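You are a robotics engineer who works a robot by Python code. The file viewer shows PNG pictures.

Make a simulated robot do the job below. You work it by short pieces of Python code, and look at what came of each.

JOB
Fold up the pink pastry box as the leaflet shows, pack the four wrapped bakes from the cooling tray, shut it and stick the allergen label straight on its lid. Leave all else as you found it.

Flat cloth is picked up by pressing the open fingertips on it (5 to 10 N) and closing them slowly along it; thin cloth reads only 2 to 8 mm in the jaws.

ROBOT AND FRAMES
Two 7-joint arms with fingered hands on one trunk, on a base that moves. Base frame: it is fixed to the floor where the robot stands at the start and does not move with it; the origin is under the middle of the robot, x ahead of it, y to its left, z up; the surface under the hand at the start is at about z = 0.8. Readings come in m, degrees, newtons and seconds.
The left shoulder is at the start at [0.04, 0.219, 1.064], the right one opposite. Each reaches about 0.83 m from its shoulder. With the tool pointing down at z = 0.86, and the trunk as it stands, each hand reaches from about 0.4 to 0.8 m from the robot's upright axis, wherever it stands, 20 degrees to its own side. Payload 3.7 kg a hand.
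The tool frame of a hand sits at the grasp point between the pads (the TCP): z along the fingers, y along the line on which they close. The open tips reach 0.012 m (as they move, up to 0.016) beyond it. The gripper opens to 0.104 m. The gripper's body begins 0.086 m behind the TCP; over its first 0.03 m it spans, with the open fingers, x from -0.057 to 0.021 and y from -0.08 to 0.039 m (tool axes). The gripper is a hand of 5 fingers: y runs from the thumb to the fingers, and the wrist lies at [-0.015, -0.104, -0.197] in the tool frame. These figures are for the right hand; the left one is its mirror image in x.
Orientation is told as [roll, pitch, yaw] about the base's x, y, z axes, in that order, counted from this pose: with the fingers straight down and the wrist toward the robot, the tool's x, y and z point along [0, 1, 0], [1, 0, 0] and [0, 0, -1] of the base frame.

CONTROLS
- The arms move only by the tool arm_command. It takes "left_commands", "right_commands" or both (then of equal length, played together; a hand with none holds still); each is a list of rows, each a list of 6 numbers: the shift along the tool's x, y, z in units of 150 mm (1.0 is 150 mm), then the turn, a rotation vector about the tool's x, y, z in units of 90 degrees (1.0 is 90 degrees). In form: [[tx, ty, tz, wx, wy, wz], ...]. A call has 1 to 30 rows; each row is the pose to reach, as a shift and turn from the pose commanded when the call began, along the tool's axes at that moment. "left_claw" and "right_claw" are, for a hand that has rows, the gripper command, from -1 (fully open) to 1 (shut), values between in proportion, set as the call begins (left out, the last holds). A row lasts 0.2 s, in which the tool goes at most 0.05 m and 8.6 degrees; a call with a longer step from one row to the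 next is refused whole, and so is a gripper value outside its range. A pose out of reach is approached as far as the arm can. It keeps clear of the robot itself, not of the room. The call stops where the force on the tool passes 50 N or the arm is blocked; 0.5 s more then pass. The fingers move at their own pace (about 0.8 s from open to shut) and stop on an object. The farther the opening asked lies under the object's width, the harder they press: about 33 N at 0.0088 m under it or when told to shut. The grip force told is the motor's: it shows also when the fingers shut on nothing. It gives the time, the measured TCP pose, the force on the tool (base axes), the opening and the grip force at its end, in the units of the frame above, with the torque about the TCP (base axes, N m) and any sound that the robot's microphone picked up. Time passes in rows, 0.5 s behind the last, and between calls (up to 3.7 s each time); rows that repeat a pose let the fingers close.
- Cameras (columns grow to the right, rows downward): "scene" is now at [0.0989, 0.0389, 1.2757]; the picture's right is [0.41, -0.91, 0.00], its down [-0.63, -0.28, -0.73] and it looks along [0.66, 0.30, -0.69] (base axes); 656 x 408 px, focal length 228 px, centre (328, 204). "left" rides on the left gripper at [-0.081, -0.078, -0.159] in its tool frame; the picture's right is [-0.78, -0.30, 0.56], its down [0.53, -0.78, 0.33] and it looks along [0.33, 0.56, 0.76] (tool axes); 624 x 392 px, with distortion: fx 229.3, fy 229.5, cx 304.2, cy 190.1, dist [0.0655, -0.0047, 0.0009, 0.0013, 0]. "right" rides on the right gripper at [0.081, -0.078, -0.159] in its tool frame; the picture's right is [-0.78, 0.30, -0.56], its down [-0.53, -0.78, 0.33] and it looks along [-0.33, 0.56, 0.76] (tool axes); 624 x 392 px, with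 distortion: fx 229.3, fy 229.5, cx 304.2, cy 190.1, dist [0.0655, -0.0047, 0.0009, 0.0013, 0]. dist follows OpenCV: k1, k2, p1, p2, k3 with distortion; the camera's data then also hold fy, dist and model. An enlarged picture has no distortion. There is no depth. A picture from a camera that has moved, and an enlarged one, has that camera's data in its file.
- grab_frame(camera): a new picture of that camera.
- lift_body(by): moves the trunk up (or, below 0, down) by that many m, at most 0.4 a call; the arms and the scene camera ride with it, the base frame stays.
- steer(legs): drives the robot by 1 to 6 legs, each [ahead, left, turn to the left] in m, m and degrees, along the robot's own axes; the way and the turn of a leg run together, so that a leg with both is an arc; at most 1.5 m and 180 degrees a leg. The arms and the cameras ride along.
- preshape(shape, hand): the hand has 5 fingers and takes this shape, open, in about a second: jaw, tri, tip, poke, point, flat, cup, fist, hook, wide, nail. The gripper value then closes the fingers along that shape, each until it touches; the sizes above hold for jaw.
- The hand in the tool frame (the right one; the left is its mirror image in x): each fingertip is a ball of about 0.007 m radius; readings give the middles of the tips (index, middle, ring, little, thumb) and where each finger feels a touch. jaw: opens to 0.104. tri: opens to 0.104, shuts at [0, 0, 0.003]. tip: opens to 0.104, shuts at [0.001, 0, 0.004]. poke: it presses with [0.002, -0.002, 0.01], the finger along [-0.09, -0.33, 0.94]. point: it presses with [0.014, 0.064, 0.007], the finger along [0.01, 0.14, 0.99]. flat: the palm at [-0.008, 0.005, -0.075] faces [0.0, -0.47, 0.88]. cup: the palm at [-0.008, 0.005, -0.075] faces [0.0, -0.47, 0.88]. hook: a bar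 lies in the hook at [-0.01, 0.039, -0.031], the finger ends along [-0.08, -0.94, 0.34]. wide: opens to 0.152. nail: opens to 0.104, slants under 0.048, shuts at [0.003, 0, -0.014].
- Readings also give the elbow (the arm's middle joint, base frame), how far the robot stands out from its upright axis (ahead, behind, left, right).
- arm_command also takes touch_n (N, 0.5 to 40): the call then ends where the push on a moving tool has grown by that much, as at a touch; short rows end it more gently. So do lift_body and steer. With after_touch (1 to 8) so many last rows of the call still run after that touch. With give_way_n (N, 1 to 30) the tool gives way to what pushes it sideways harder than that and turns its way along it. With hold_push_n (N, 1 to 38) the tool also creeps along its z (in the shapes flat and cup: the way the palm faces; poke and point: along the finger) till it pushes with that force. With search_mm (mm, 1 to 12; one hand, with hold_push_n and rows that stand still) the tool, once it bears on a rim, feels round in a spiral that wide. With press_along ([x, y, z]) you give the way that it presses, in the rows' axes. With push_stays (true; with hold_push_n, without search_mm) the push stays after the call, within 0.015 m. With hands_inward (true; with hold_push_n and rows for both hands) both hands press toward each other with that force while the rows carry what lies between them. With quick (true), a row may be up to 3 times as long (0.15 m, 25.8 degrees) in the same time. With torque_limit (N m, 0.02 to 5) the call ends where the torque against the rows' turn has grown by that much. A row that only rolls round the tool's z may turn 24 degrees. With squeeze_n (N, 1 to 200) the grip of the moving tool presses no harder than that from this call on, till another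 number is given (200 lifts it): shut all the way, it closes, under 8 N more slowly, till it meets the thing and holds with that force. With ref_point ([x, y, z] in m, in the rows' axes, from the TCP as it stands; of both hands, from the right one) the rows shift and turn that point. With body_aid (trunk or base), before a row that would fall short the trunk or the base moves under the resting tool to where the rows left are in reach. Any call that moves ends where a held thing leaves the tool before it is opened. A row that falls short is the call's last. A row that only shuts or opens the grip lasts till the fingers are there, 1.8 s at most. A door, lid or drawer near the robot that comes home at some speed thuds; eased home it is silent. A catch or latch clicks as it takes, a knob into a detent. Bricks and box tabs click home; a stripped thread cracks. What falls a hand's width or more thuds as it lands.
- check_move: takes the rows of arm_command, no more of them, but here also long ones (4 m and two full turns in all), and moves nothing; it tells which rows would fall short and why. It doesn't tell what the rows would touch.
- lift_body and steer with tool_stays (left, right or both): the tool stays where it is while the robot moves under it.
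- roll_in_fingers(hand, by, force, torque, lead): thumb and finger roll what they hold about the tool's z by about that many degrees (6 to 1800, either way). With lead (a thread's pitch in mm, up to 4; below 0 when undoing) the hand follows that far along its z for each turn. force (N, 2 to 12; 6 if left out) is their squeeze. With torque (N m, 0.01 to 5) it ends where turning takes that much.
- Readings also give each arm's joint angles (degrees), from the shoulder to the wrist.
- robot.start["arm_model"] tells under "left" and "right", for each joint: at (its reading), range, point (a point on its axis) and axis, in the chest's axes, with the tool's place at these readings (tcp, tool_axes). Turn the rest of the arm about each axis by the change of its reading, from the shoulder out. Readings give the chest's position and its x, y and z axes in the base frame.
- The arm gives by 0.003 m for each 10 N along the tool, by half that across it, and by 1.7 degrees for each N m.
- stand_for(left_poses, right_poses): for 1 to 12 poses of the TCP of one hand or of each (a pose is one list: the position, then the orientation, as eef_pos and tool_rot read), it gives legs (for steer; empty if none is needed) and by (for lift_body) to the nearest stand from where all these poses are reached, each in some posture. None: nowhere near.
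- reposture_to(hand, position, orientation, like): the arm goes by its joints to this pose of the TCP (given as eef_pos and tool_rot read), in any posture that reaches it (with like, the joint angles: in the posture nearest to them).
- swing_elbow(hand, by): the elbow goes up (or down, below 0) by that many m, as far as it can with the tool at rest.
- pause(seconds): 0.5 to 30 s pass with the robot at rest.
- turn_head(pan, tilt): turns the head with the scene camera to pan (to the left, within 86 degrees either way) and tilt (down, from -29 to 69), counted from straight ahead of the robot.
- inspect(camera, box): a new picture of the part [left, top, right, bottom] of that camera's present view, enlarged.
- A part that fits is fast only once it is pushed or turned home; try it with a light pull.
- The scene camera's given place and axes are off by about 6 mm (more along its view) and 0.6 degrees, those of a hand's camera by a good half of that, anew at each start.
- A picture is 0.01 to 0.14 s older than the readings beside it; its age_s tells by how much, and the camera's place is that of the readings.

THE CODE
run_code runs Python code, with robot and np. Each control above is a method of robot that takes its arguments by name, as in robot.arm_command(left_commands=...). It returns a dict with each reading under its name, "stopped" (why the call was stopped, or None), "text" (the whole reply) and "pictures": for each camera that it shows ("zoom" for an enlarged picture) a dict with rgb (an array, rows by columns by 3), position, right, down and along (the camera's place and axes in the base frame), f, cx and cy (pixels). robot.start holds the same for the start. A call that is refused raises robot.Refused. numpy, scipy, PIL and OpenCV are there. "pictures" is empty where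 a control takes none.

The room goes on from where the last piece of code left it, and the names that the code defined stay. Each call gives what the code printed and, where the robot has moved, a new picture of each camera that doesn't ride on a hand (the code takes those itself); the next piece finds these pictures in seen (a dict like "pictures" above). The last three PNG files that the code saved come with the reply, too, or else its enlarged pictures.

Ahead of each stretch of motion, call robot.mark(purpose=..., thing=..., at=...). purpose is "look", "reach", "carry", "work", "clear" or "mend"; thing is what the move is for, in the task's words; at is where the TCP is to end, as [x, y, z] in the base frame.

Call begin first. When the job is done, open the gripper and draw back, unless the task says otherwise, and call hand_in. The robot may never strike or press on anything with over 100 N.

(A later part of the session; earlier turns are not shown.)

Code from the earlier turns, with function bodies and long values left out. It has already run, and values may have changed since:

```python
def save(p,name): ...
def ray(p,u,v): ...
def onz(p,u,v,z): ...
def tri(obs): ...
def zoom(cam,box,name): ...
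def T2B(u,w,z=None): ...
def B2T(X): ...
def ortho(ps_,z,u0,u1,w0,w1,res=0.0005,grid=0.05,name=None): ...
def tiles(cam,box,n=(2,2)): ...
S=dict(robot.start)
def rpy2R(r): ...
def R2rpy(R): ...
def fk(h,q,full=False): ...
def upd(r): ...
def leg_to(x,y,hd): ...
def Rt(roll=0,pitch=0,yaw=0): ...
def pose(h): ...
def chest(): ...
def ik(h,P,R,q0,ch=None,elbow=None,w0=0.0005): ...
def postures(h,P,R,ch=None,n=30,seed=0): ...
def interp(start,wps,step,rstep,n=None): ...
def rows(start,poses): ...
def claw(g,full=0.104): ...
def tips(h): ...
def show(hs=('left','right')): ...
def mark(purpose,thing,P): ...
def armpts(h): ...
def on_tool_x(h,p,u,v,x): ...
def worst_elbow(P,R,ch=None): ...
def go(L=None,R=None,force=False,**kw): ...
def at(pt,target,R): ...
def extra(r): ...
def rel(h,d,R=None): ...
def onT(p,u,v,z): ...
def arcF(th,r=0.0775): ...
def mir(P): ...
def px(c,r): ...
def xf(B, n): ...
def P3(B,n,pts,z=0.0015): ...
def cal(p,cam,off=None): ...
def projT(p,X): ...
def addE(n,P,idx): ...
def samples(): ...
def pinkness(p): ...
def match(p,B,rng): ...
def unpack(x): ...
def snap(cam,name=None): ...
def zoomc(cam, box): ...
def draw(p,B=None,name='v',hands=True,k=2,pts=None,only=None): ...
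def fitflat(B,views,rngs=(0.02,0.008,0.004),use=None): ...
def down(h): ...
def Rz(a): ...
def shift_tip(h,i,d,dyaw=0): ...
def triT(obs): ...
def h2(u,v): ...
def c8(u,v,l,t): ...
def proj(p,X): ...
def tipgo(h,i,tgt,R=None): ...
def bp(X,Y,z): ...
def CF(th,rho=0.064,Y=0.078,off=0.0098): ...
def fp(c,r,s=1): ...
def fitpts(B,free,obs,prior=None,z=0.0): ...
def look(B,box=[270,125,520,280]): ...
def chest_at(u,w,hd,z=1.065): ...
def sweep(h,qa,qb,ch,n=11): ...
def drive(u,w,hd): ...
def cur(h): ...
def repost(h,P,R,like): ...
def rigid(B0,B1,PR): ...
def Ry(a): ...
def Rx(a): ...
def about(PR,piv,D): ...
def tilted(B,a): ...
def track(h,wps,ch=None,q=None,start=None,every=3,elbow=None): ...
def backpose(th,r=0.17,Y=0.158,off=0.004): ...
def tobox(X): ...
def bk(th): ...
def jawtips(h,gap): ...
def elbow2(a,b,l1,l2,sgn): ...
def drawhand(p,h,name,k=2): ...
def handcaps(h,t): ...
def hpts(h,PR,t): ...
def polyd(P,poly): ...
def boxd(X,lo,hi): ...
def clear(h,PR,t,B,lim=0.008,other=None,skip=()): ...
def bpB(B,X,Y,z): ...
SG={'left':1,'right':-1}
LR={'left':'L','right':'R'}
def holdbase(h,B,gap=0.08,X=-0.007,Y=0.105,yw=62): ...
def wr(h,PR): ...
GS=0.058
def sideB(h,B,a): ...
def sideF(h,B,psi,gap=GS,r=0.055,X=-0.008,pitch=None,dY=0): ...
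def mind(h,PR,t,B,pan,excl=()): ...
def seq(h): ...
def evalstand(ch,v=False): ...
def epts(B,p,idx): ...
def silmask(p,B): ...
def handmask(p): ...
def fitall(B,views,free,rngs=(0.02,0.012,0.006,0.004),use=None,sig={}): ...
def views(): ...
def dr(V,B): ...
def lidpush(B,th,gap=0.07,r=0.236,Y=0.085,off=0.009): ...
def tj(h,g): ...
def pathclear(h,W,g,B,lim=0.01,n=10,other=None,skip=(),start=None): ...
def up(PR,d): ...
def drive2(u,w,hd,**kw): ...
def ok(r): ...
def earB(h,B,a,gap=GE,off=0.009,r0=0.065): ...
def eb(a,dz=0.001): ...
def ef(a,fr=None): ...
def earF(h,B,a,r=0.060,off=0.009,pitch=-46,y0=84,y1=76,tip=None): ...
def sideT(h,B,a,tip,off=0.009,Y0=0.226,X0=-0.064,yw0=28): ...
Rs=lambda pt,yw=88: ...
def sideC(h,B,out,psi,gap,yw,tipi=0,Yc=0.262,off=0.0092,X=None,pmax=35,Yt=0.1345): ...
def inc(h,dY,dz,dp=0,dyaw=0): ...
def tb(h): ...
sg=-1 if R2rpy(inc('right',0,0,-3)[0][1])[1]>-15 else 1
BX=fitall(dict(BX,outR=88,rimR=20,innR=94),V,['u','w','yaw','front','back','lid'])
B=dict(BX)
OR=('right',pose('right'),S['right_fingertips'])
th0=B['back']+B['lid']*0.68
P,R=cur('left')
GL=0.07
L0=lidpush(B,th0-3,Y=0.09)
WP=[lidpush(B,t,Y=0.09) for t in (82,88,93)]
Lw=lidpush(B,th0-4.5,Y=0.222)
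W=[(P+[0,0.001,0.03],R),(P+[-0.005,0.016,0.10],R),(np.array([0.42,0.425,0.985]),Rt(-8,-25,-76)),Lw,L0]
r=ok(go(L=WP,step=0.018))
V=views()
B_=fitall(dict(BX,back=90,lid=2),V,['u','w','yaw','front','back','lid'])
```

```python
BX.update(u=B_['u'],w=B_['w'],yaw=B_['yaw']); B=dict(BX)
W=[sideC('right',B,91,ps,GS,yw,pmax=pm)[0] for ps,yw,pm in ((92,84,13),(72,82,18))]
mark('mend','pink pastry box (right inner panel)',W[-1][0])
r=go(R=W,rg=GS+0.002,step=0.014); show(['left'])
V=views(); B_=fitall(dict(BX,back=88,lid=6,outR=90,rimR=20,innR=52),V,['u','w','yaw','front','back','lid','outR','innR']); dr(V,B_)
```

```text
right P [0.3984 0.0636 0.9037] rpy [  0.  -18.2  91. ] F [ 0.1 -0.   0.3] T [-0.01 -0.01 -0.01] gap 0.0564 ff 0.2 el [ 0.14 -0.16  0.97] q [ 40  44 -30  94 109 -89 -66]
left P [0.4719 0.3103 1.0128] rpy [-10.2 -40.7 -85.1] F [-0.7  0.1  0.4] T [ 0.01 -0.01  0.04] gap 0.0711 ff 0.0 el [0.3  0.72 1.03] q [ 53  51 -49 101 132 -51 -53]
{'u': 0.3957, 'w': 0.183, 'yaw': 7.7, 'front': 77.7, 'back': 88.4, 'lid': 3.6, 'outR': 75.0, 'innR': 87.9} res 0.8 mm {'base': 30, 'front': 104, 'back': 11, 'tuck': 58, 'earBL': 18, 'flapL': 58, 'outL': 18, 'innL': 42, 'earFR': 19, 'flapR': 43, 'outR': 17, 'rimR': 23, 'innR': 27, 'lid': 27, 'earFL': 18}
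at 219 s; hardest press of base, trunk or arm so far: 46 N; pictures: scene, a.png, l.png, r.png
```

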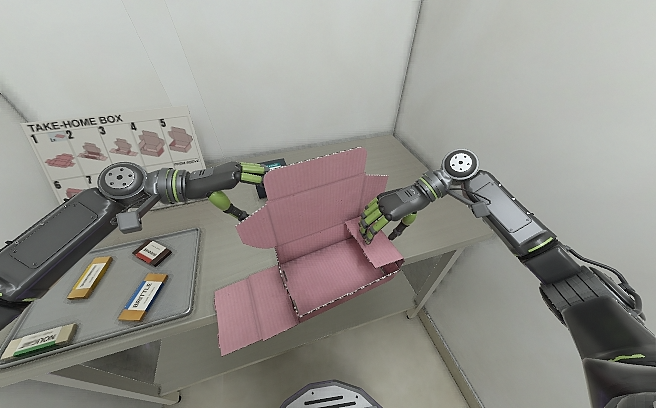

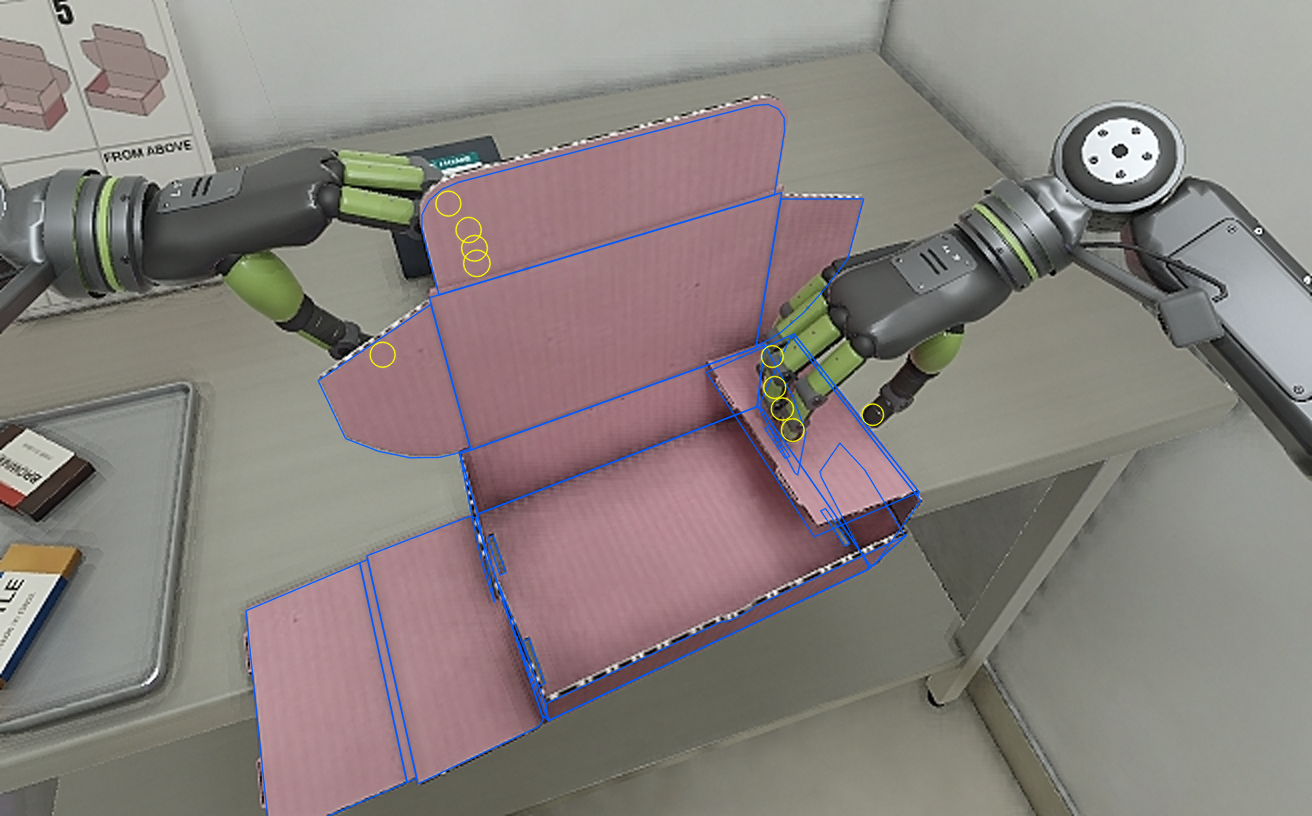

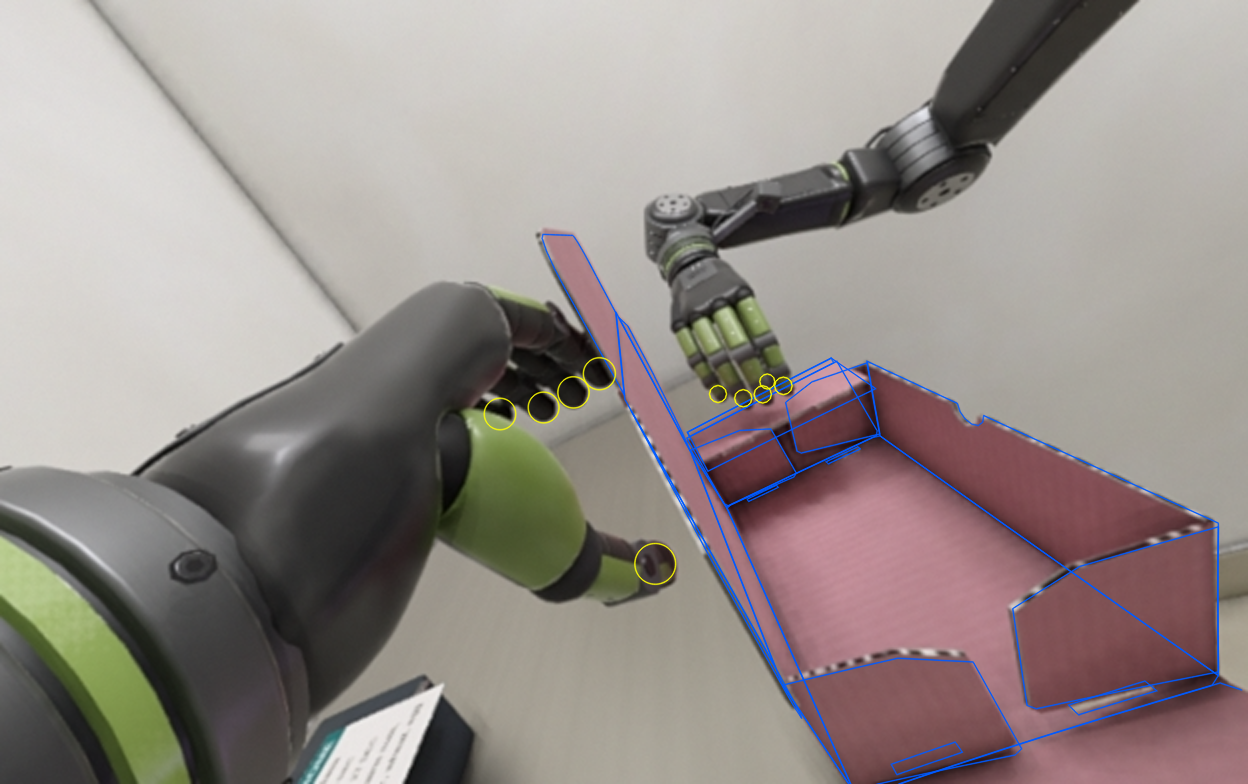

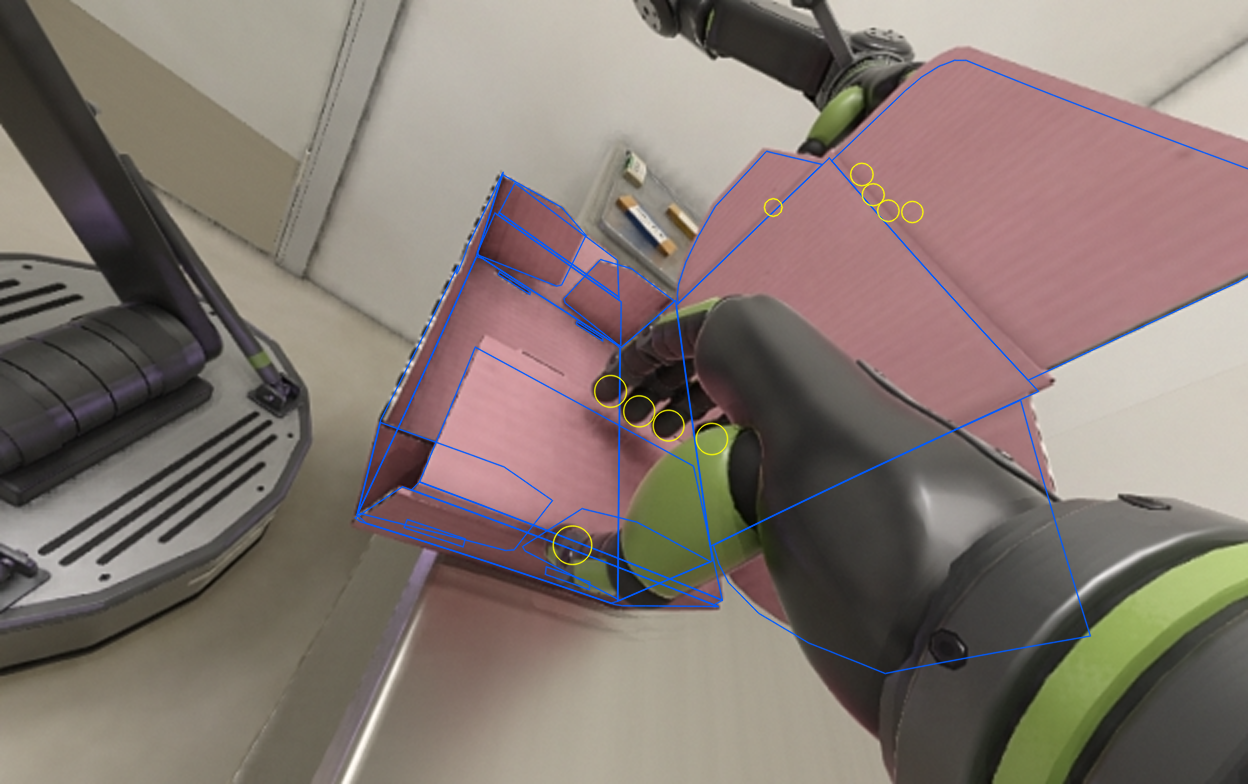

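```python
BX=dict(B_); B=dict(BX); OR=('right',pose('right'),S['right_fingertips']); TL=np.array(S['left_fingertips'][4])
def frontp(B,dX,Y=0.055,zz=0.045,fr=None,yw=-76):
    b=dict(B); b['front']=B['front'] if fr is None else fr
    c=P3(b,'front',(-0.0795-zz,Y),-0.009)[0]+Rz(B['yaw'])@[dX,0,0]
    return at(TL,c,Rz(B['yaw'])@Rt(0,-46,yw))
P,R=cur('left'); FP=frontp(B,-0.012)
W=[(P+[0.008,0.02,0],R),(P+[0.0,0.135,-0.005],R),(np.array([0.36,0.44,0.96]),Rt(0,-43,-80)),(np.array([0.285,0.32,0.915]),FP[1]),FP]
pathclear('left',W,GL,B,0.015,n=22,other=OR); print([wr('left',w) for w in W],np.round(FP[0],3))
for dX in (0,0.04): print(clear('left',frontp(B,dX),tj('left',GL),dict(B,u=B['u']+max(dX-0.006,0),front=77 if dX==0 else 86),0.02,other=OR))
r=go(L=W+[frontp(B,0.035)],check=True); q=track('left',W+[frontp(B,0.035)],every=4)
```

```text
l 0 [0.48  0.333 1.013] index2/tuck:10 index2/lid:11 index1/tuck:14 index2/flapL:15
l 18 [0.287 0.267 0.899] thumb2/front:1 thumb2/earFL:1
l 19 [0.288 0.244 0.891] thumb2/front:4 thumb2/earFL:8 thumb1/front:9 thumb1/earFL:9
l 20 [0.289 0.22  0.884] thumb2/front:8 thenar/front:10 thumb1/front:10 thenar/earFL:11 thumb1/earFL:13
l 21 [0.29  0.197 0.877] thenar/front:9 thumb2/front:12 thumb1/front:13
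[array([0.512, 0.537, 1.09 ]), array([0.504, 0.652, 1.085]), array([0.338, 0.65 , 1.033]), array([0.22 , 0.524, 0.977]), array([0.225, 0.401, 0.939])] [0.29  0.197 0.877]
thenar/front:-3 thumb2/front:-1 thumb1/front:0 thenar/earFL:14 thumb1/earFL:20
thumb2/front:0 thenar/front:2 thumb1/front:4 thenar/earFL:13 thumb1/earFL:18 index2/front:20
15 left hand would fall short: row 10, 11 (row 10: joint 4 at its end (1 is at the shoulder); short by 0.019 m and 2.0 degrees; another posture of the arm reaches the last pose; with body_aid the robot looks for a place from which the rows are in reach)
left fingertips at the last pose, as now bent (base frame): [[0.276, 0.267, 0.901], [0.29, 0.277, 0.901], [0.301, 0.289, 0.904], [0.307, 0.305, 0.915], [0.243, 0.317, 0.841]]
[ 52  53 -48 100 134 -54 -56] err 0.000 0.0 el [0.3  0.72 1.03] wr [0.51  0.531 1.09 ] cam [0.411 0.49  1.091]
[ 48  60 -43  98 141 -60 -62] err 0.000 0.0 el [0.27 0.75 1.04] wr [0.508 0.59  1.088] cam [0.41  0.549 1.089]
[ 43  66 -39  95 147 -67 -68] err 0.000 0.0 el [0.24 0.78 1.05] wr [0.504 0.65  1.085] cam [0.406 0.608 1.087]
[ 26  81 -36 112 159 -50 -84] err 0.000 0.0 el [0.18 0.81 1.09] wr [0.426 0.653 1.061] cam [0.332 0.602 1.057]
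[-36  74  21 127 150 -41 -85] err 0.000 0.0 el [0.11 0.82 1.07] wr [0.344 0.65  1.035] cam [0.257 0.59  1.026]
[-38  72  13 137 144 -25 -87] err 0.000 0.0 el [0.1  0.82 1.06] wr [0.294 0.604 1.012] cam [0.212 0.537 1.003]
[-23  71 -16 144 137  -6 -91] err 0.002 0.6 el [0.11 0.81 1.04] wr [0.247 0.553 0.99 ] cam [0.171 0.479 0.981]
[   0   63  -48  144  157    8 -119] err 0.005 1.4 el [0.15 0.78 0.99] wr [0.221 0.499 0.969] cam [0.148 0.422 0.962]
[  14   51  -64  141  162   21 -129] err 0.000 0.0 el [0.18 0.73 0.94] wr [0.223 0.442 0.952] cam [0.151 0.365 0.944]
[  20   43  -68  134  164   23 -131] err 0.000 0.0 el [0.21 0.69 0.91] wr [0.242 0.404 0.939] cam [0.169 0.326 0.931]
[  26   44  -70  131  164   20 -124] err 0.000 0.0 el [0.23 0.7  0.93] wr [0.271 0.408 0.939] cam [0.199 0.33  0.931]
at 219 s; hardest press of base, trunk or arm so far: 46 N; pictures: scene
```

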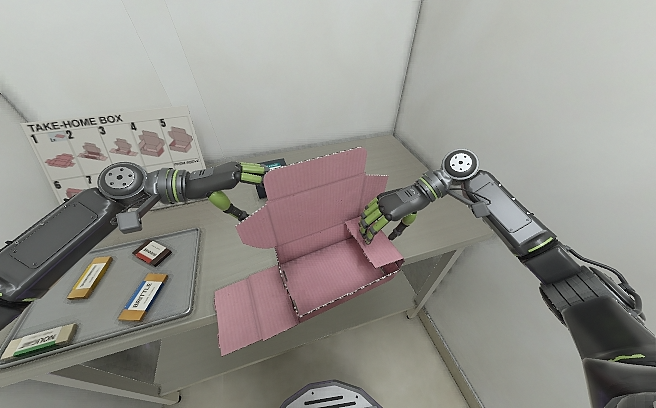

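```python
def frontp(B,dX,Y=0.07,zz=0.047,fr=None,yw=-38):
    b=dict(B); b['front']=B['front'] if fr is None else fr
    c=P3(b,'front',(-0.0795-zz,Y),-0.009)[0]+Rz(B['yaw'])@[dX,0,0]
    return at(TL,c,Rz(B['yaw'])@Rt(0,-8,yw))
FP=frontp(B,-0.012)
W=[(P+[0.008,0.02,0],R),(P+[0.0,0.135,-0.005],R),(np.array([0.40,0.42,0.98]),Rt(0,-22,-78)),(np.array([0.345,0.29,0.945]),Rt(0,-8,-50)),up(FP,[-0.004,0,0.06]),FP]
pathclear('left',W,GL,B,0.015,n=22,other=OR); print(np.round(FP[0],3))
for dX in (0,0.04): print(clear('left',frontp(B,dX),tj('left',GL),dict(B,u=B['u']+max(dX-0.006,0),front=77 if dX==0 else 86),0.025,other=OR))
r=go(L=W+[frontp(B,0.035)],check=True); q=track('left',W+[frontp(B,0.035)],every=4)
```

```text
l 0 [0.48  0.333 1.013] index2/tuck:10 index2/lid:11 index1/tuck:14
l 7 [0.431 0.431 0.992] index2/flapL:15
l 8 [0.413 0.425 0.985] middle2/flapL:8 ring2/flapL:11
l 9 [0.398 0.415 0.979] ring2/flapL:1 little2/flapL:13 middle2/flapL:13
l 10 [0.389 0.393 0.973] little2/flapL:-7 ring2/flapL:5 ring1/flapL:14
l 11 [0.38  0.372 0.967] little2/flapL:1 little1/flapL:12 ring1/flapL:13 ring2/flapL:14
l 12 [0.371 0.351 0.961] little1/flapL:10 little2/flapL:11
l 20 [0.312 0.216 0.879] thumb2/front:8
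l 21 [0.314 0.216 0.855] thumb2/front:11 thumb1/front:15
[0.314 0.216 0.855]
thumb2/front:-1 thumb1/front:2 thenar/front:9
thumb2/front:0 thumb1/front:7 thenar/front:10
17 left hand would fall short: row 10, 11, 12, 13, 14, 15, 16 (row 10: joint 4 at its end (1 is at the shoulder); short by 0.011 m and 2.0 degrees; another posture of the arm reaches the last pose; with body_aid the robot looks for a place from which the rows are in reach)
left fingertips at the last pose, as now bent (base frame): [[0.318, 0.306, 0.854], [0.322, 0.322, 0.854], [0.326, 0.338, 0.857], [0.328, 0.353, 0.871], [0.237, 0.33, 0.843]]
[ 52  53 -48 100 134 -54 -56] err 0.000 0.0 el [0.3  0.72 1.03] wr [0.51  0.531 1.09 ] cam [0.411 0.49  1.091]
[ 48  60 -43  98 141 -60 -62] err 0.000 0.0 el [0.27 0.75 1.04] wr [0.508 0.59  1.088] cam [0.41  0.549 1.089]
[ 43  66 -39  95 147 -67 -68] err 0.000 0.0 el [0.24 0.78 1.05] wr [0.504 0.65  1.085] cam [0.406 0.608 1.087]
[ 41  78 -42 117 135 -48 -57] err 0.000 0.0 el [0.2  0.81 1.1 ] wr [0.425 0.617 1.112] cam [0.334 0.564 1.097]
[ 46  79 -47 135 100 -40 -17] err 0.000 0.0 el [0.2  0.81 1.1 ] wr [0.358 0.558 1.125] cam [0.276 0.494 1.098]
[ 51  63 -52 144  63 -58  26] err 0.001 0.3 el [0.26 0.76 1.05] wr [0.312 0.481 1.126] cam [0.244 0.405 1.096]
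[ 86  45 -90 144  48 -69  66] err 0.006 1.7 el [0.36 0.68 1.13] wr [0.272 0.399 1.125] cam [0.219 0.314 1.091]
[  94   21 -103  143   38  -87  101] err 0.000 0.0 el [0.4  0.56 1.16] wr [0.225 0.329 1.105] cam [0.193 0.233 1.071]
[  88   11 -108  138   32  -94  110] err 0.000 0.0 el [0.41 0.5  1.12] wr [0.207 0.295 1.063] cam [0.185 0.197 1.029]
[  87   16 -113  133   27  -86  107] err 0.000 0.0 el [0.4  0.53 1.12] wr [0.241 0.299 1.035] cam [0.219 0.201 1.001]
[  88   18 -113  131   27  -83  105] err 0.000 0.0 el [0.4  0.54 1.12] wr [0.255 0.301 1.035] cam [0.234 0.203 1.001]
at 219 s; hardest press of base, trunk or arm so far: 46 N; pictures: scene
```

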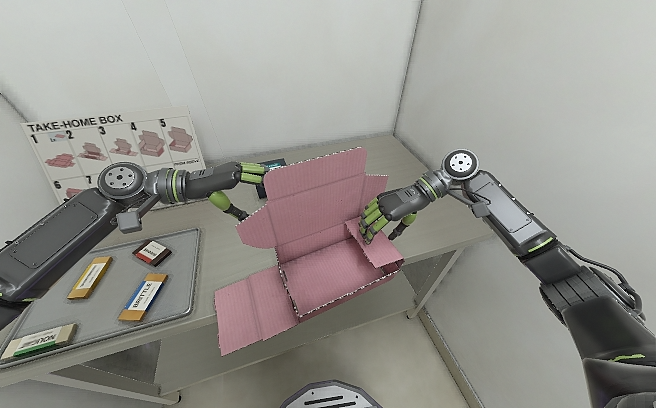

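```python
def frontp(B,dX,Y=0.097,zz=0.050,fr=None,yw=-80,pt=-38):
    b=dict(B); b['front']=B['front'] if fr is None else fr
    c=P3(b,'front',(-0.0795-zz,Y),-0.009)[0]+Rz(B['yaw'])@[dX,0,0]
    return at(TL,c,Rz(B['yaw'])@Rt(0,pt,yw))
for yw,pt in ((-80,-38),(-84,-44),(-76,-32)):
    FP=frontp(B,-0.018,yw=yw,pt=pt)
    W=[(P+[0.008,0.02,0],R),(P+[0.0,0.14,-0.008],R),(np.array([0.385,0.445,0.935]),Rt(0,-32,-80)),(np.array([0.31,0.36,0.885]),FP[1]),(FP[0]+[-0.004,0.045,0.003],FP[1]),FP]
    pathclear('left',W,GL,B,0.01,n=22,other=OR); print(np.round(FP[0],3),wr('left',FP))
    r=go(L=W+[frontp(B,0.035,yw=yw,pt=pt)],check=True); q=track('left',W+[frontp(B,0.035,yw=yw,pt=pt)],every=7)
```

```text
l 0 [0.48  0.332 1.013] index2/tuck:10
[0.277 0.233 0.878] [0.229 0.431 0.969]
15 every row is in reach
left fingertips at the last pose, as now bent (base frame): [[0.259, 0.296, 0.897], [0.272, 0.305, 0.897], [0.285, 0.315, 0.9], [0.293, 0.331, 0.912], [0.225, 0.355, 0.846]]
[ 52  53 -48 100 134 -54 -56] err 0.000 0.0 el [0.3  0.72 1.03] wr [0.509 0.531 1.09 ] cam [0.411 0.49  1.091]
[ 44  65 -40  96 146 -65 -67] err 0.000 0.0 el [0.25 0.77 1.05] wr [0.505 0.635 1.083] cam [0.407 0.593 1.085]
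[ 26  85 -39 117 153 -43 -82] err 0.000 0.0 el [0.17 0.82 1.11] wr [0.404 0.644 1.057] cam [0.313 0.59  1.044]
[   6   87  -39  136  164  -14 -106] err 0.000 0.0 el [0.16 0.82 1.12] wr [0.304 0.591 1.005] cam [0.222 0.525 0.989]
[  23   71  -70  144  164   12 -119] err 0.000 0.1 el [0.19 0.79 1.03] wr [0.24  0.509 0.974] cam [0.162 0.438 0.96 ]
[  45   53  -89  139  164   27 -115] err 0.000 0.0 el [0.27 0.73 1.  ] wr [0.252 0.434 0.969] cam [0.174 0.363 0.955]
[  51   54  -92  135  164   22 -110] err 0.000 0.0 el [0.28 0.73 1.02] wr [0.282 0.438 0.969] cam [0.204 0.367 0.955]
l 0 [0.48  0.332 1.013] index2/tuck:10
[0.274 0.235 0.881] [0.238 0.445 0.95 ]
15 every row is in reach
left fingertips at the last pose, as now bent (base frame): [[0.251, 0.298, 0.904], [0.266, 0.307, 0.904], [0.279, 0.317, 0.907], [0.287, 0.332, 0.918], [0.225, 0.355, 0.846]]
[ 52  53 -48 100 134 -54 -56] err 0.000 0.0 el [0.3  0.72 1.03] wr [0.509 0.531 1.09 ] cam [0.411 0.49  1.091]
[ 44  65 -40  96 146 -65 -67] err 0.000 0.0 el [0.25 0.77 1.05] wr [0.505 0.634 1.083] cam [0.407 0.593 1.085]
[ 26  85 -39 117 153 -43 -82] err 0.000 0.0 el [0.17 0.82 1.11] wr [0.404 0.644 1.057] cam [0.313 0.59  1.045]
[ -13   83  -20  133  162  -20 -106] err 0.000 0.0 el [0.15 0.82 1.1 ] wr [0.312 0.598 0.993] cam [0.227 0.535 0.979]
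[   6   69  -52  140  149   -2 -107] err 0.000 0.0 el [0.16 0.79 1.02] wr [0.25  0.521 0.954] cam [0.168 0.455 0.944]
[  34   55  -79  136  159   13 -116] err 0.000 0.0 el [0.24 0.74 0.98] wr [0.261 0.448 0.95 ] cam [0.179 0.381 0.941]
[  37   56  -78  132  162    9 -114] err 0.000 0.0 el [0.25 0.74 0.99] wr [0.291 0.452 0.95 ] cam [0.208 0.385 0.941]
l 0 [0.48  0.332 1.013] index2/tuck:10
l 21 [0.28  0.231 0.874] middle2/front:9
[0.28  0.231 0.874] [0.223 0.416 0.986]
15 left hand would fall short: row 10, 11, 12, 13, 14 (row 10: joint 4 at its end (1 is at the shoulder); short by 0.007 m and 1.0 degrees; another posture of the arm reaches the last pose; with body_aid the robot looks for a place from which the rows are in reach)
left fingertips at the last pose, as now bent (base frame): [[0.266, 0.294, 0.89], [0.279, 0.305, 0.89], [0.291, 0.316, 0.893], [0.298, 0.33, 0.906], [0.225, 0.354, 0.846]]
[ 52  53 -48 100 134 -54 -56] err 0.000 0.0 el [0.3  0.72 1.03] wr [0.51  0.531 1.09 ] cam [0.411 0.49  1.091]
[ 44  65 -40  96 146 -65 -67] err 0.000 0.0 el [0.25 0.77 1.05] wr [0.505 0.635 1.083] cam [0.407 0.593 1.085]
[ 26  85 -39 117 153 -43 -82] err 0.000 0.0 el [0.17 0.82 1.11] wr [0.403 0.644 1.057] cam [0.313 0.59  1.044]
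[ 18  88 -51 139 141  -9 -81] err 0.000 0.0 el [0.16 0.82 1.12] wr [0.298 0.582 1.017] cam [0.218 0.514 0.998]
[  64   68 -112  144  146   22  -92] err 0.010 2.8 el [0.25 0.78 1.08] wr [0.232 0.494 0.992] cam [0.159 0.419 0.974]
[  72   45 -116  141  158   44  -94] err 0.000 0.0 el [0.34 0.69 1.06] wr [0.246 0.419 0.986] cam [0.172 0.344 0.968]
[  75   48 -115  138  159   37  -92] err 0.000 0.0 el [0.34 0.69 1.08] wr [0.275 0.423 0.986] cam [0.202 0.348 0.968]
at 219 s; hardest press of base, trunk or arm so far: 46 N; pictures: scene
```

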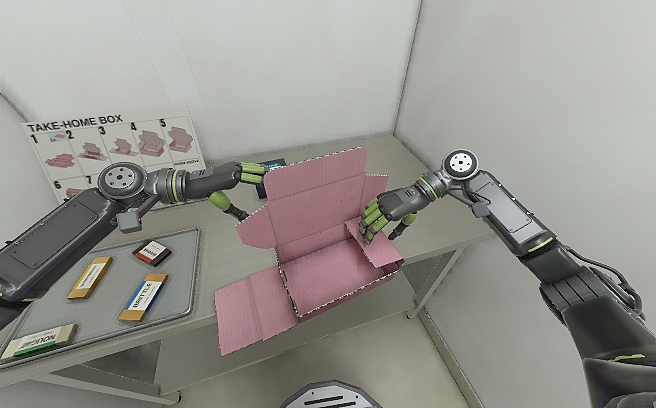

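```python
yw,pt=-84,-44
FP=frontp(B,-0.016,yw=yw,pt=pt); FE=frontp(B,0.036,yw=yw,pt=pt)
W=[(P+[0.008,0.02,0],R),(P+[0.0,0.14,-0.008],R),(np.array([0.385,0.445,0.935]),Rt(0,-32,-80)),(np.array([0.31,0.36,0.885]),FP[1]),(FP[0]+[-0.004,0.045,0.003],FP[1]),FP]
mark('mend','pink pastry box (front wall)',FE[0])
r=ok(go(L=W,step=0.036))
V=views(); BX=fitall(BX,V,['u','w','yaw','front','back','lid']); R_,t_=xf(BX,'front'); print(np.round((tips('left')-t_)@R_,4))
r=ok(go(L=[FE],step=0.009)); show(['right'])
V=views(); B_=fitall(dict(BX,u=0.415,yaw=3,front=84),V,['u','w','yaw','front','back','lid']); dr(V,B_)
```

```text
stopped: None {'right_touch': [None, None, None, None, [0.0016, -0.0315, 0.0099]]}
left P [0.2761 0.234  0.8769] rpy [  0.2 -43.8 -76.5] F [0.1 0.4 0. ] T [ 0.02 -0.04  0.01] gap 0.0711 ff 0.0 el [0.26 0.74 0.99] q [  40   54  -90  138  144   20 -102]
{'u': 0.3962, 'w': 0.1834, 'yaw': 7.9, 'front': 77.0, 'back': 88.7, 'lid': 2.9} res 0.8 mm {'base': 39, 'front': 73, 'back': 11, 'tuck': 53, 'earBL': 15, 'flapL': 46, 'outL': 10, 'innL': 28, 'earFR': 27, 'flapR': 20, 'outR': 13, 'rimR': 9, 'innR': 8, 'earFL': 3}
[[-0.1867  0.0332 -0.0107]
 [-0.1829  0.0348  0.0051]
 [-0.1818  0.0381  0.0216]
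 [-0.1893  0.0488  0.0376]
 [-0.1294  0.0957 -0.0247]]
left P [0.3272 0.2448 0.8827] rpy [ -0.3 -44.2 -76.2] F [ 0.2 -0.2  0.4] T [ 0.03 -0.02  0.01] gap 0.0716 ff 0.0 el [0.26 0.74 1.01] q [ 45  56 -87 132 142  11 -92]
right P [0.3982 0.0636 0.9034] rpy [  0.1 -18.1  91.1] F [-0.3 -0.  -0.6] T [0.03 0.02 0.01] gap 0.0596 ff 0.0 el [ 0.14 -0.16  0.97] q [ 40  44 -30  94 109 -89 -66]
{'u': 0.416, 'w': 0.1884, 'yaw': -0.4, 'front': 81.1, 'back': 86.0, 'lid': 5.4} res 0.7 mm {'base': 56, 'front': 93, 'back': 10, 'tuck': 53, 'earBL': 14, 'flapL': 43, 'outL': 10, 'innL': 25, 'earFR': 19, 'flapR': 21, 'outR': 19, 'lid': 1, 'rimR': 5, 'innR': 4, 'earFL': 2}
at 226 s; hardest press of base, trunk or arm so far: 46 N; pictures: scene, a.png, l.png, r.png
```

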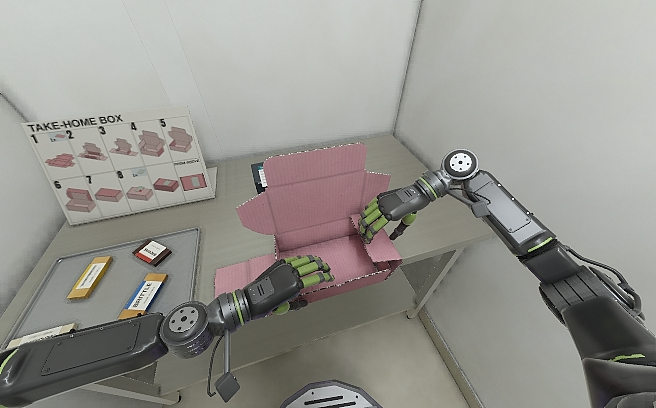

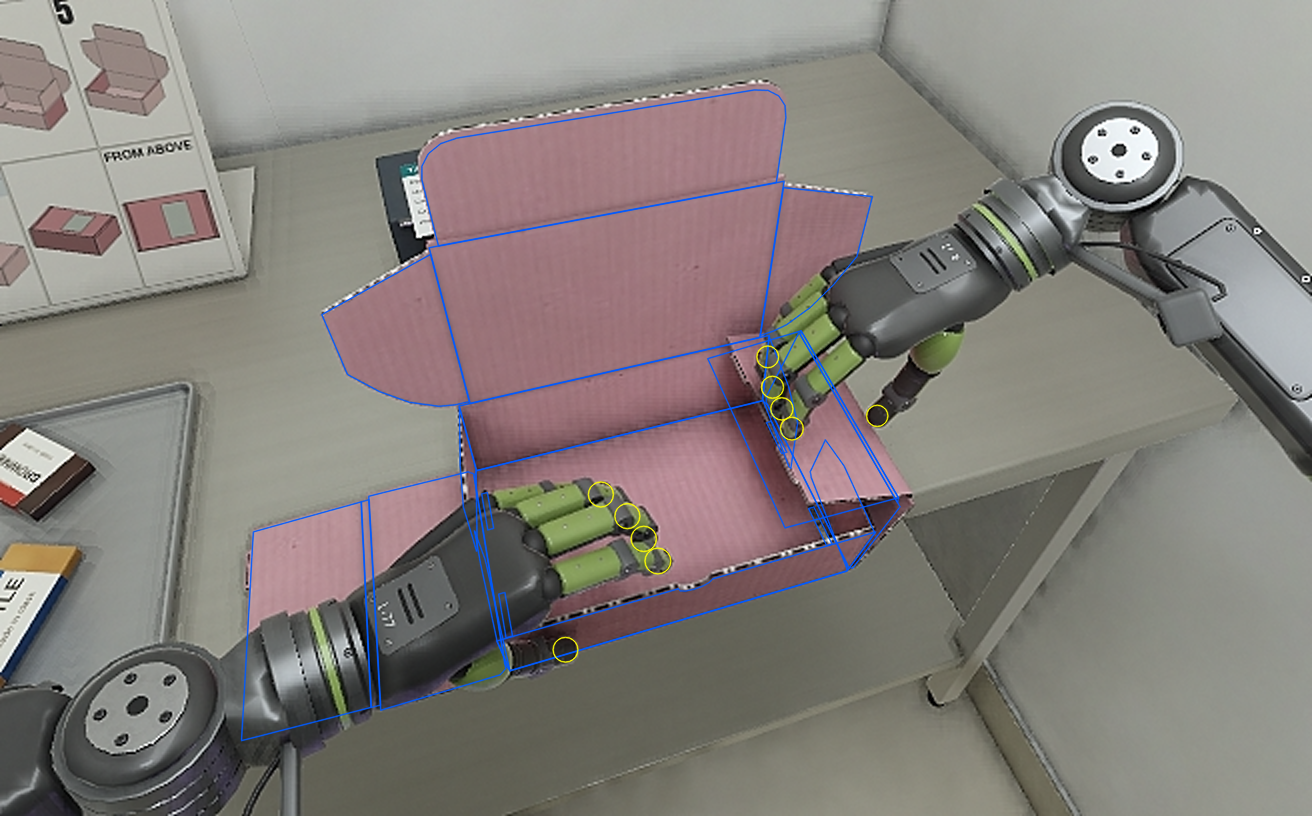

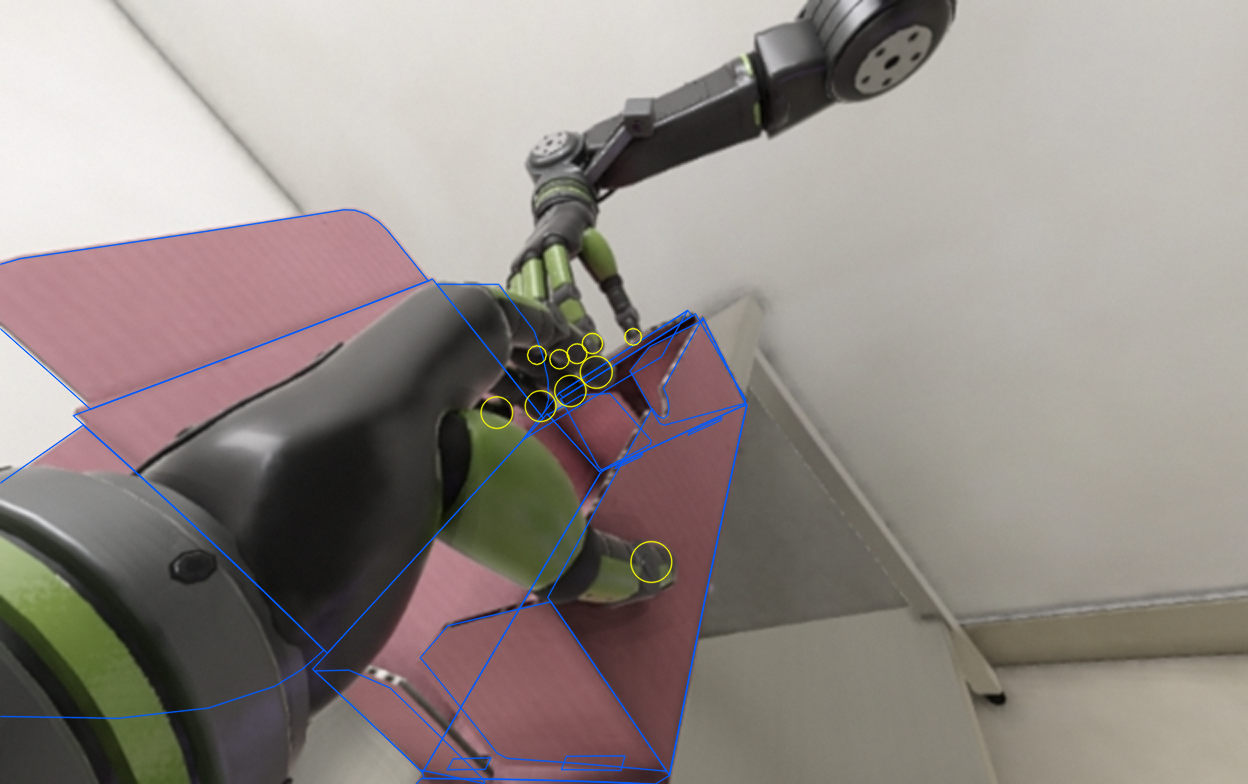

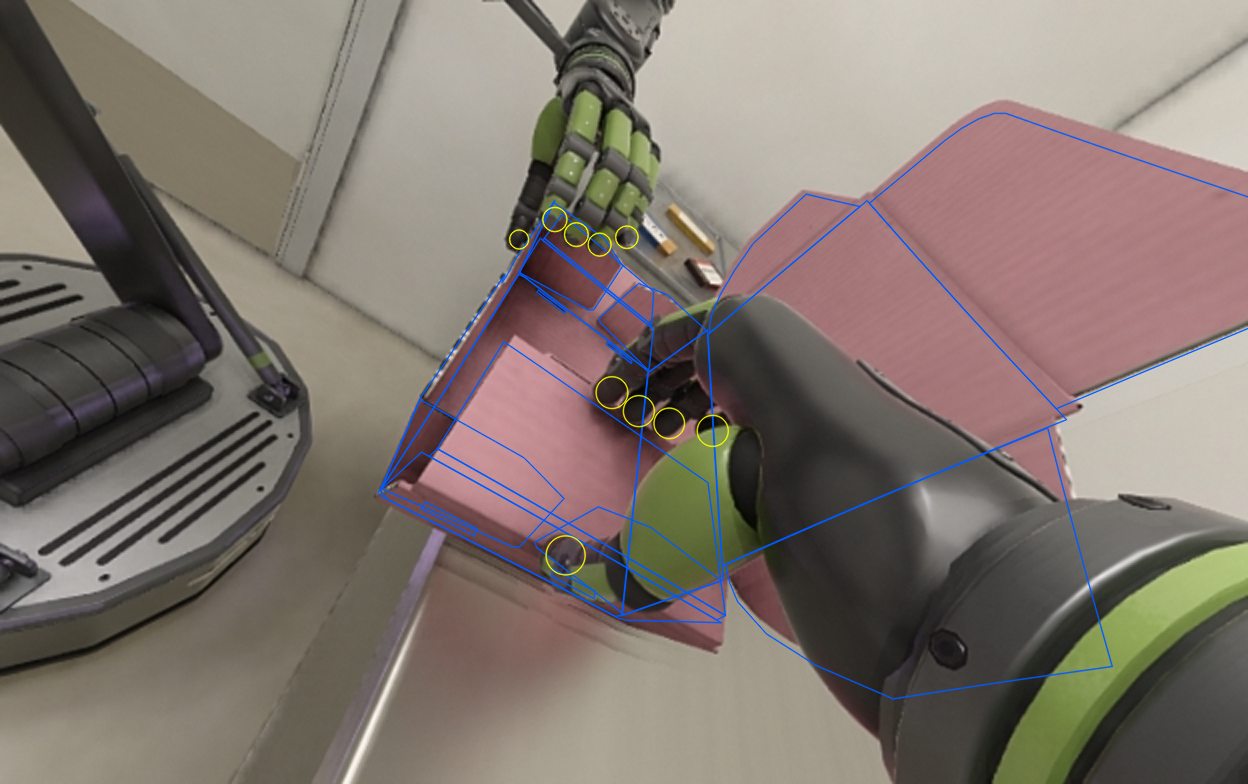

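```python
BX=fitpts(dict(B_,outR=66,rimR=20,innR=80),['outR','innR'],[(V[2],'innR',(-0.0738,-0.2868),(515,336)),(V[0],'innR',(-0.0738,-0.2868),(808,502)),(V[0],'innR',(0.0738,-0.2868),(726,337)),(V[0],'outR',(-0.0802,-0.2033),(913,495)),(V[2],'outR',(-0.0802,-0.2033),(398,484)),(V[2],'outR',(0.0802,-0.2033),(720,652))])
B=dict(BX); tb('right'); tb('left'); OL=('left',pose('left'),S['left_fingertips'])
TS=np.array(S['right_fingertips'][4]); Rs=lambda pt,yw=88: Rz(B['yaw'])@Rt(0,pt,yw)
W=[at(TS,bpB(B,-0.018,-0.166,0.872),Rs(-28,90)),at(TS,bpB(B,-0.018,-0.150,0.868),Rs(-25,90)),at(TS,bpB(B,-0.018,-0.1345,0.865),Rs(-14,89))]
for w,(o,ps) in zip(W,((B['outR'],B['innR']),(76,80),(90,84))):
    print(np.round(w[0],3),clear('right',w,S['right_fingertips'],dict(B,outR=o,innR=ps),0.012,other=OL))
```

```text
{'outR': 65.9, 'innR': 79.6} [0.6 2.3 0.9 5.  1.6 2.1]
[[-0.0234, -0.0885, 0.1094], [-0.0068, -0.0884, 0.1097], [0.0091, -0.0878, 0.1139], [0.0255, -0.0897, 0.1267], [-0.0162, -0.1592, 0.0869]]
[[-0.0864, 0.0225, 0.1081], [-0.0705, 0.0264, 0.1079], [-0.0548, 0.032, 0.1104], [-0.0425, 0.0448, 0.1211], [-0.0964, 0.0837, 0.0486]]
[0.397 0.054 0.893] thumb2/outR:1 thumb2/rimR:1 index2/innR:2 middle2/innR:3 thumb2/innR:4 ring2/innR:7
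[0.397 0.071 0.887] thumb2/outR:1 index2/innR:1 middle2/innR:1 thumb2/rimR:4 ring2/innR:5 thumb2/innR:9
[0.398 0.089 0.878] index2/innR:1 middle2/innR:1 thumb2/earFR:2 thumb2/outR:2 ring2/innR:5 thumb2/rimR:11
at 226 s; hardest press of base, trunk or arm so far: 46 N; pictures: none, as the robot has not moved
```

```python
def sideC(h,B,out,psi,gap,yw,tipi=0,Yc=0.262,off=0.0092,X=None,pmax=35,Yt=0.1345,rim=20):
    s=SG[h]; n=LR[h]; b=dict(B); b['out'+n]=out; b['rim'+n]=rim; b['inn'+n]=psi-rim; t=tj(h,gap)
    c=P3(b,'inn'+n,(-0.022 if X is None else X,s*Yc),-off)[0]
    for pt in np.arange(pmax,-20,-0.5):
        PR=at(t[tipi],c,Rz(B['yaw'])@Rt(0,-pt,-s*yw)); th=PR[0]+PR[1]@t[4]; R_,t_=xf(b,'base'); q=(th-t_)@R_
        if s*q[1]>=Yt or q[2]>0.097: break
    return PR,b,np.round(q,3),pt
W=[]
for o,ps in ((66,96),(70,102),(78,105),(85,108),(90,110)):
    PR,b,q,pt=sideC('right',B,o,ps,0.060,89,pmax=16,Yc=0.263); W.append(PR); print(np.round(PR[0],3),q,pt,clear('right',PR,tj('right',0.06),b,0.006))
mark('mend','pink pastry box (right inner panel)',W[-1][0])
r=ok(go(R=W,step=0.009))
V=views(); B_=fitall(dict(BX,outR=89,innR=90),V,['u','w','yaw','front','back','lid']); dr(V,B_); tb('right')
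```

```text
[0.398 0.044 0.899] [-0.017 -0.18   0.084] 16.0 index2/innR:0 middle2/innR:0 ring2/innR:4
[0.398 0.053 0.892] [-0.017 -0.171  0.078] 16.0 index2/innR:0 middle2/innR:0 ring2/innR:4
[0.398 0.067 0.885] [-0.017 -0.157  0.071] 16.0 index2/innR:0 middle2/innR:0 ring2/innR:4
[0.399 0.078 0.877] [-0.017 -0.147  0.062] 16.0 index2/innR:0 middle2/innR:0 ring2/innR:4
[0.399 0.084 0.87 ] [-0.017 -0.14   0.056] 16.0 index2/innR:0 middle2/innR:0 ring2/innR:3
stopped: None {'right_touch': [None, [-0.0146, 0.0364, 0.0123], None, None, None]}
right P [0.3985 0.087  0.8684] rpy [  0.2 -16.2  88.3] F [-0.2 -0.   2.1] T [ 0.07 -0.03  0.02] gap 0.0603 ff 0.0 el [ 0.14 -0.15  0.96] q [ 37  43 -32  96 103 -84 -64]
{'u': 0.416, 'w': 0.1884, 'yaw': -0.4, 'front': 85.0, 'back': 85.4, 'lid': 6.2} res 0.7 mm {'base': 67, 'front': 82, 'back': 10, 'tuck': 48, 'earBL': 19, 'flapL': 35, 'outL': 15, 'innL': 26, 'earFR': 26, 'flapR': 20, 'outR': 20, 'lid': 1, 'rimR': 5, 'innR': 5, 'earFL': 5, 'earBR': 1}
[[-0.0216, -0.0645, 0.0732], [-0.005, -0.0653, 0.0735], [0.0109, -0.0653, 0.0777], [0.0274, -0.0686, 0.0903], [-0.0173, -0.1369, 0.0527]]
at 228 s; hardest press of base, trunk or arm so far: 46 N; pictures: scene, a.png, l.png, r.png
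```

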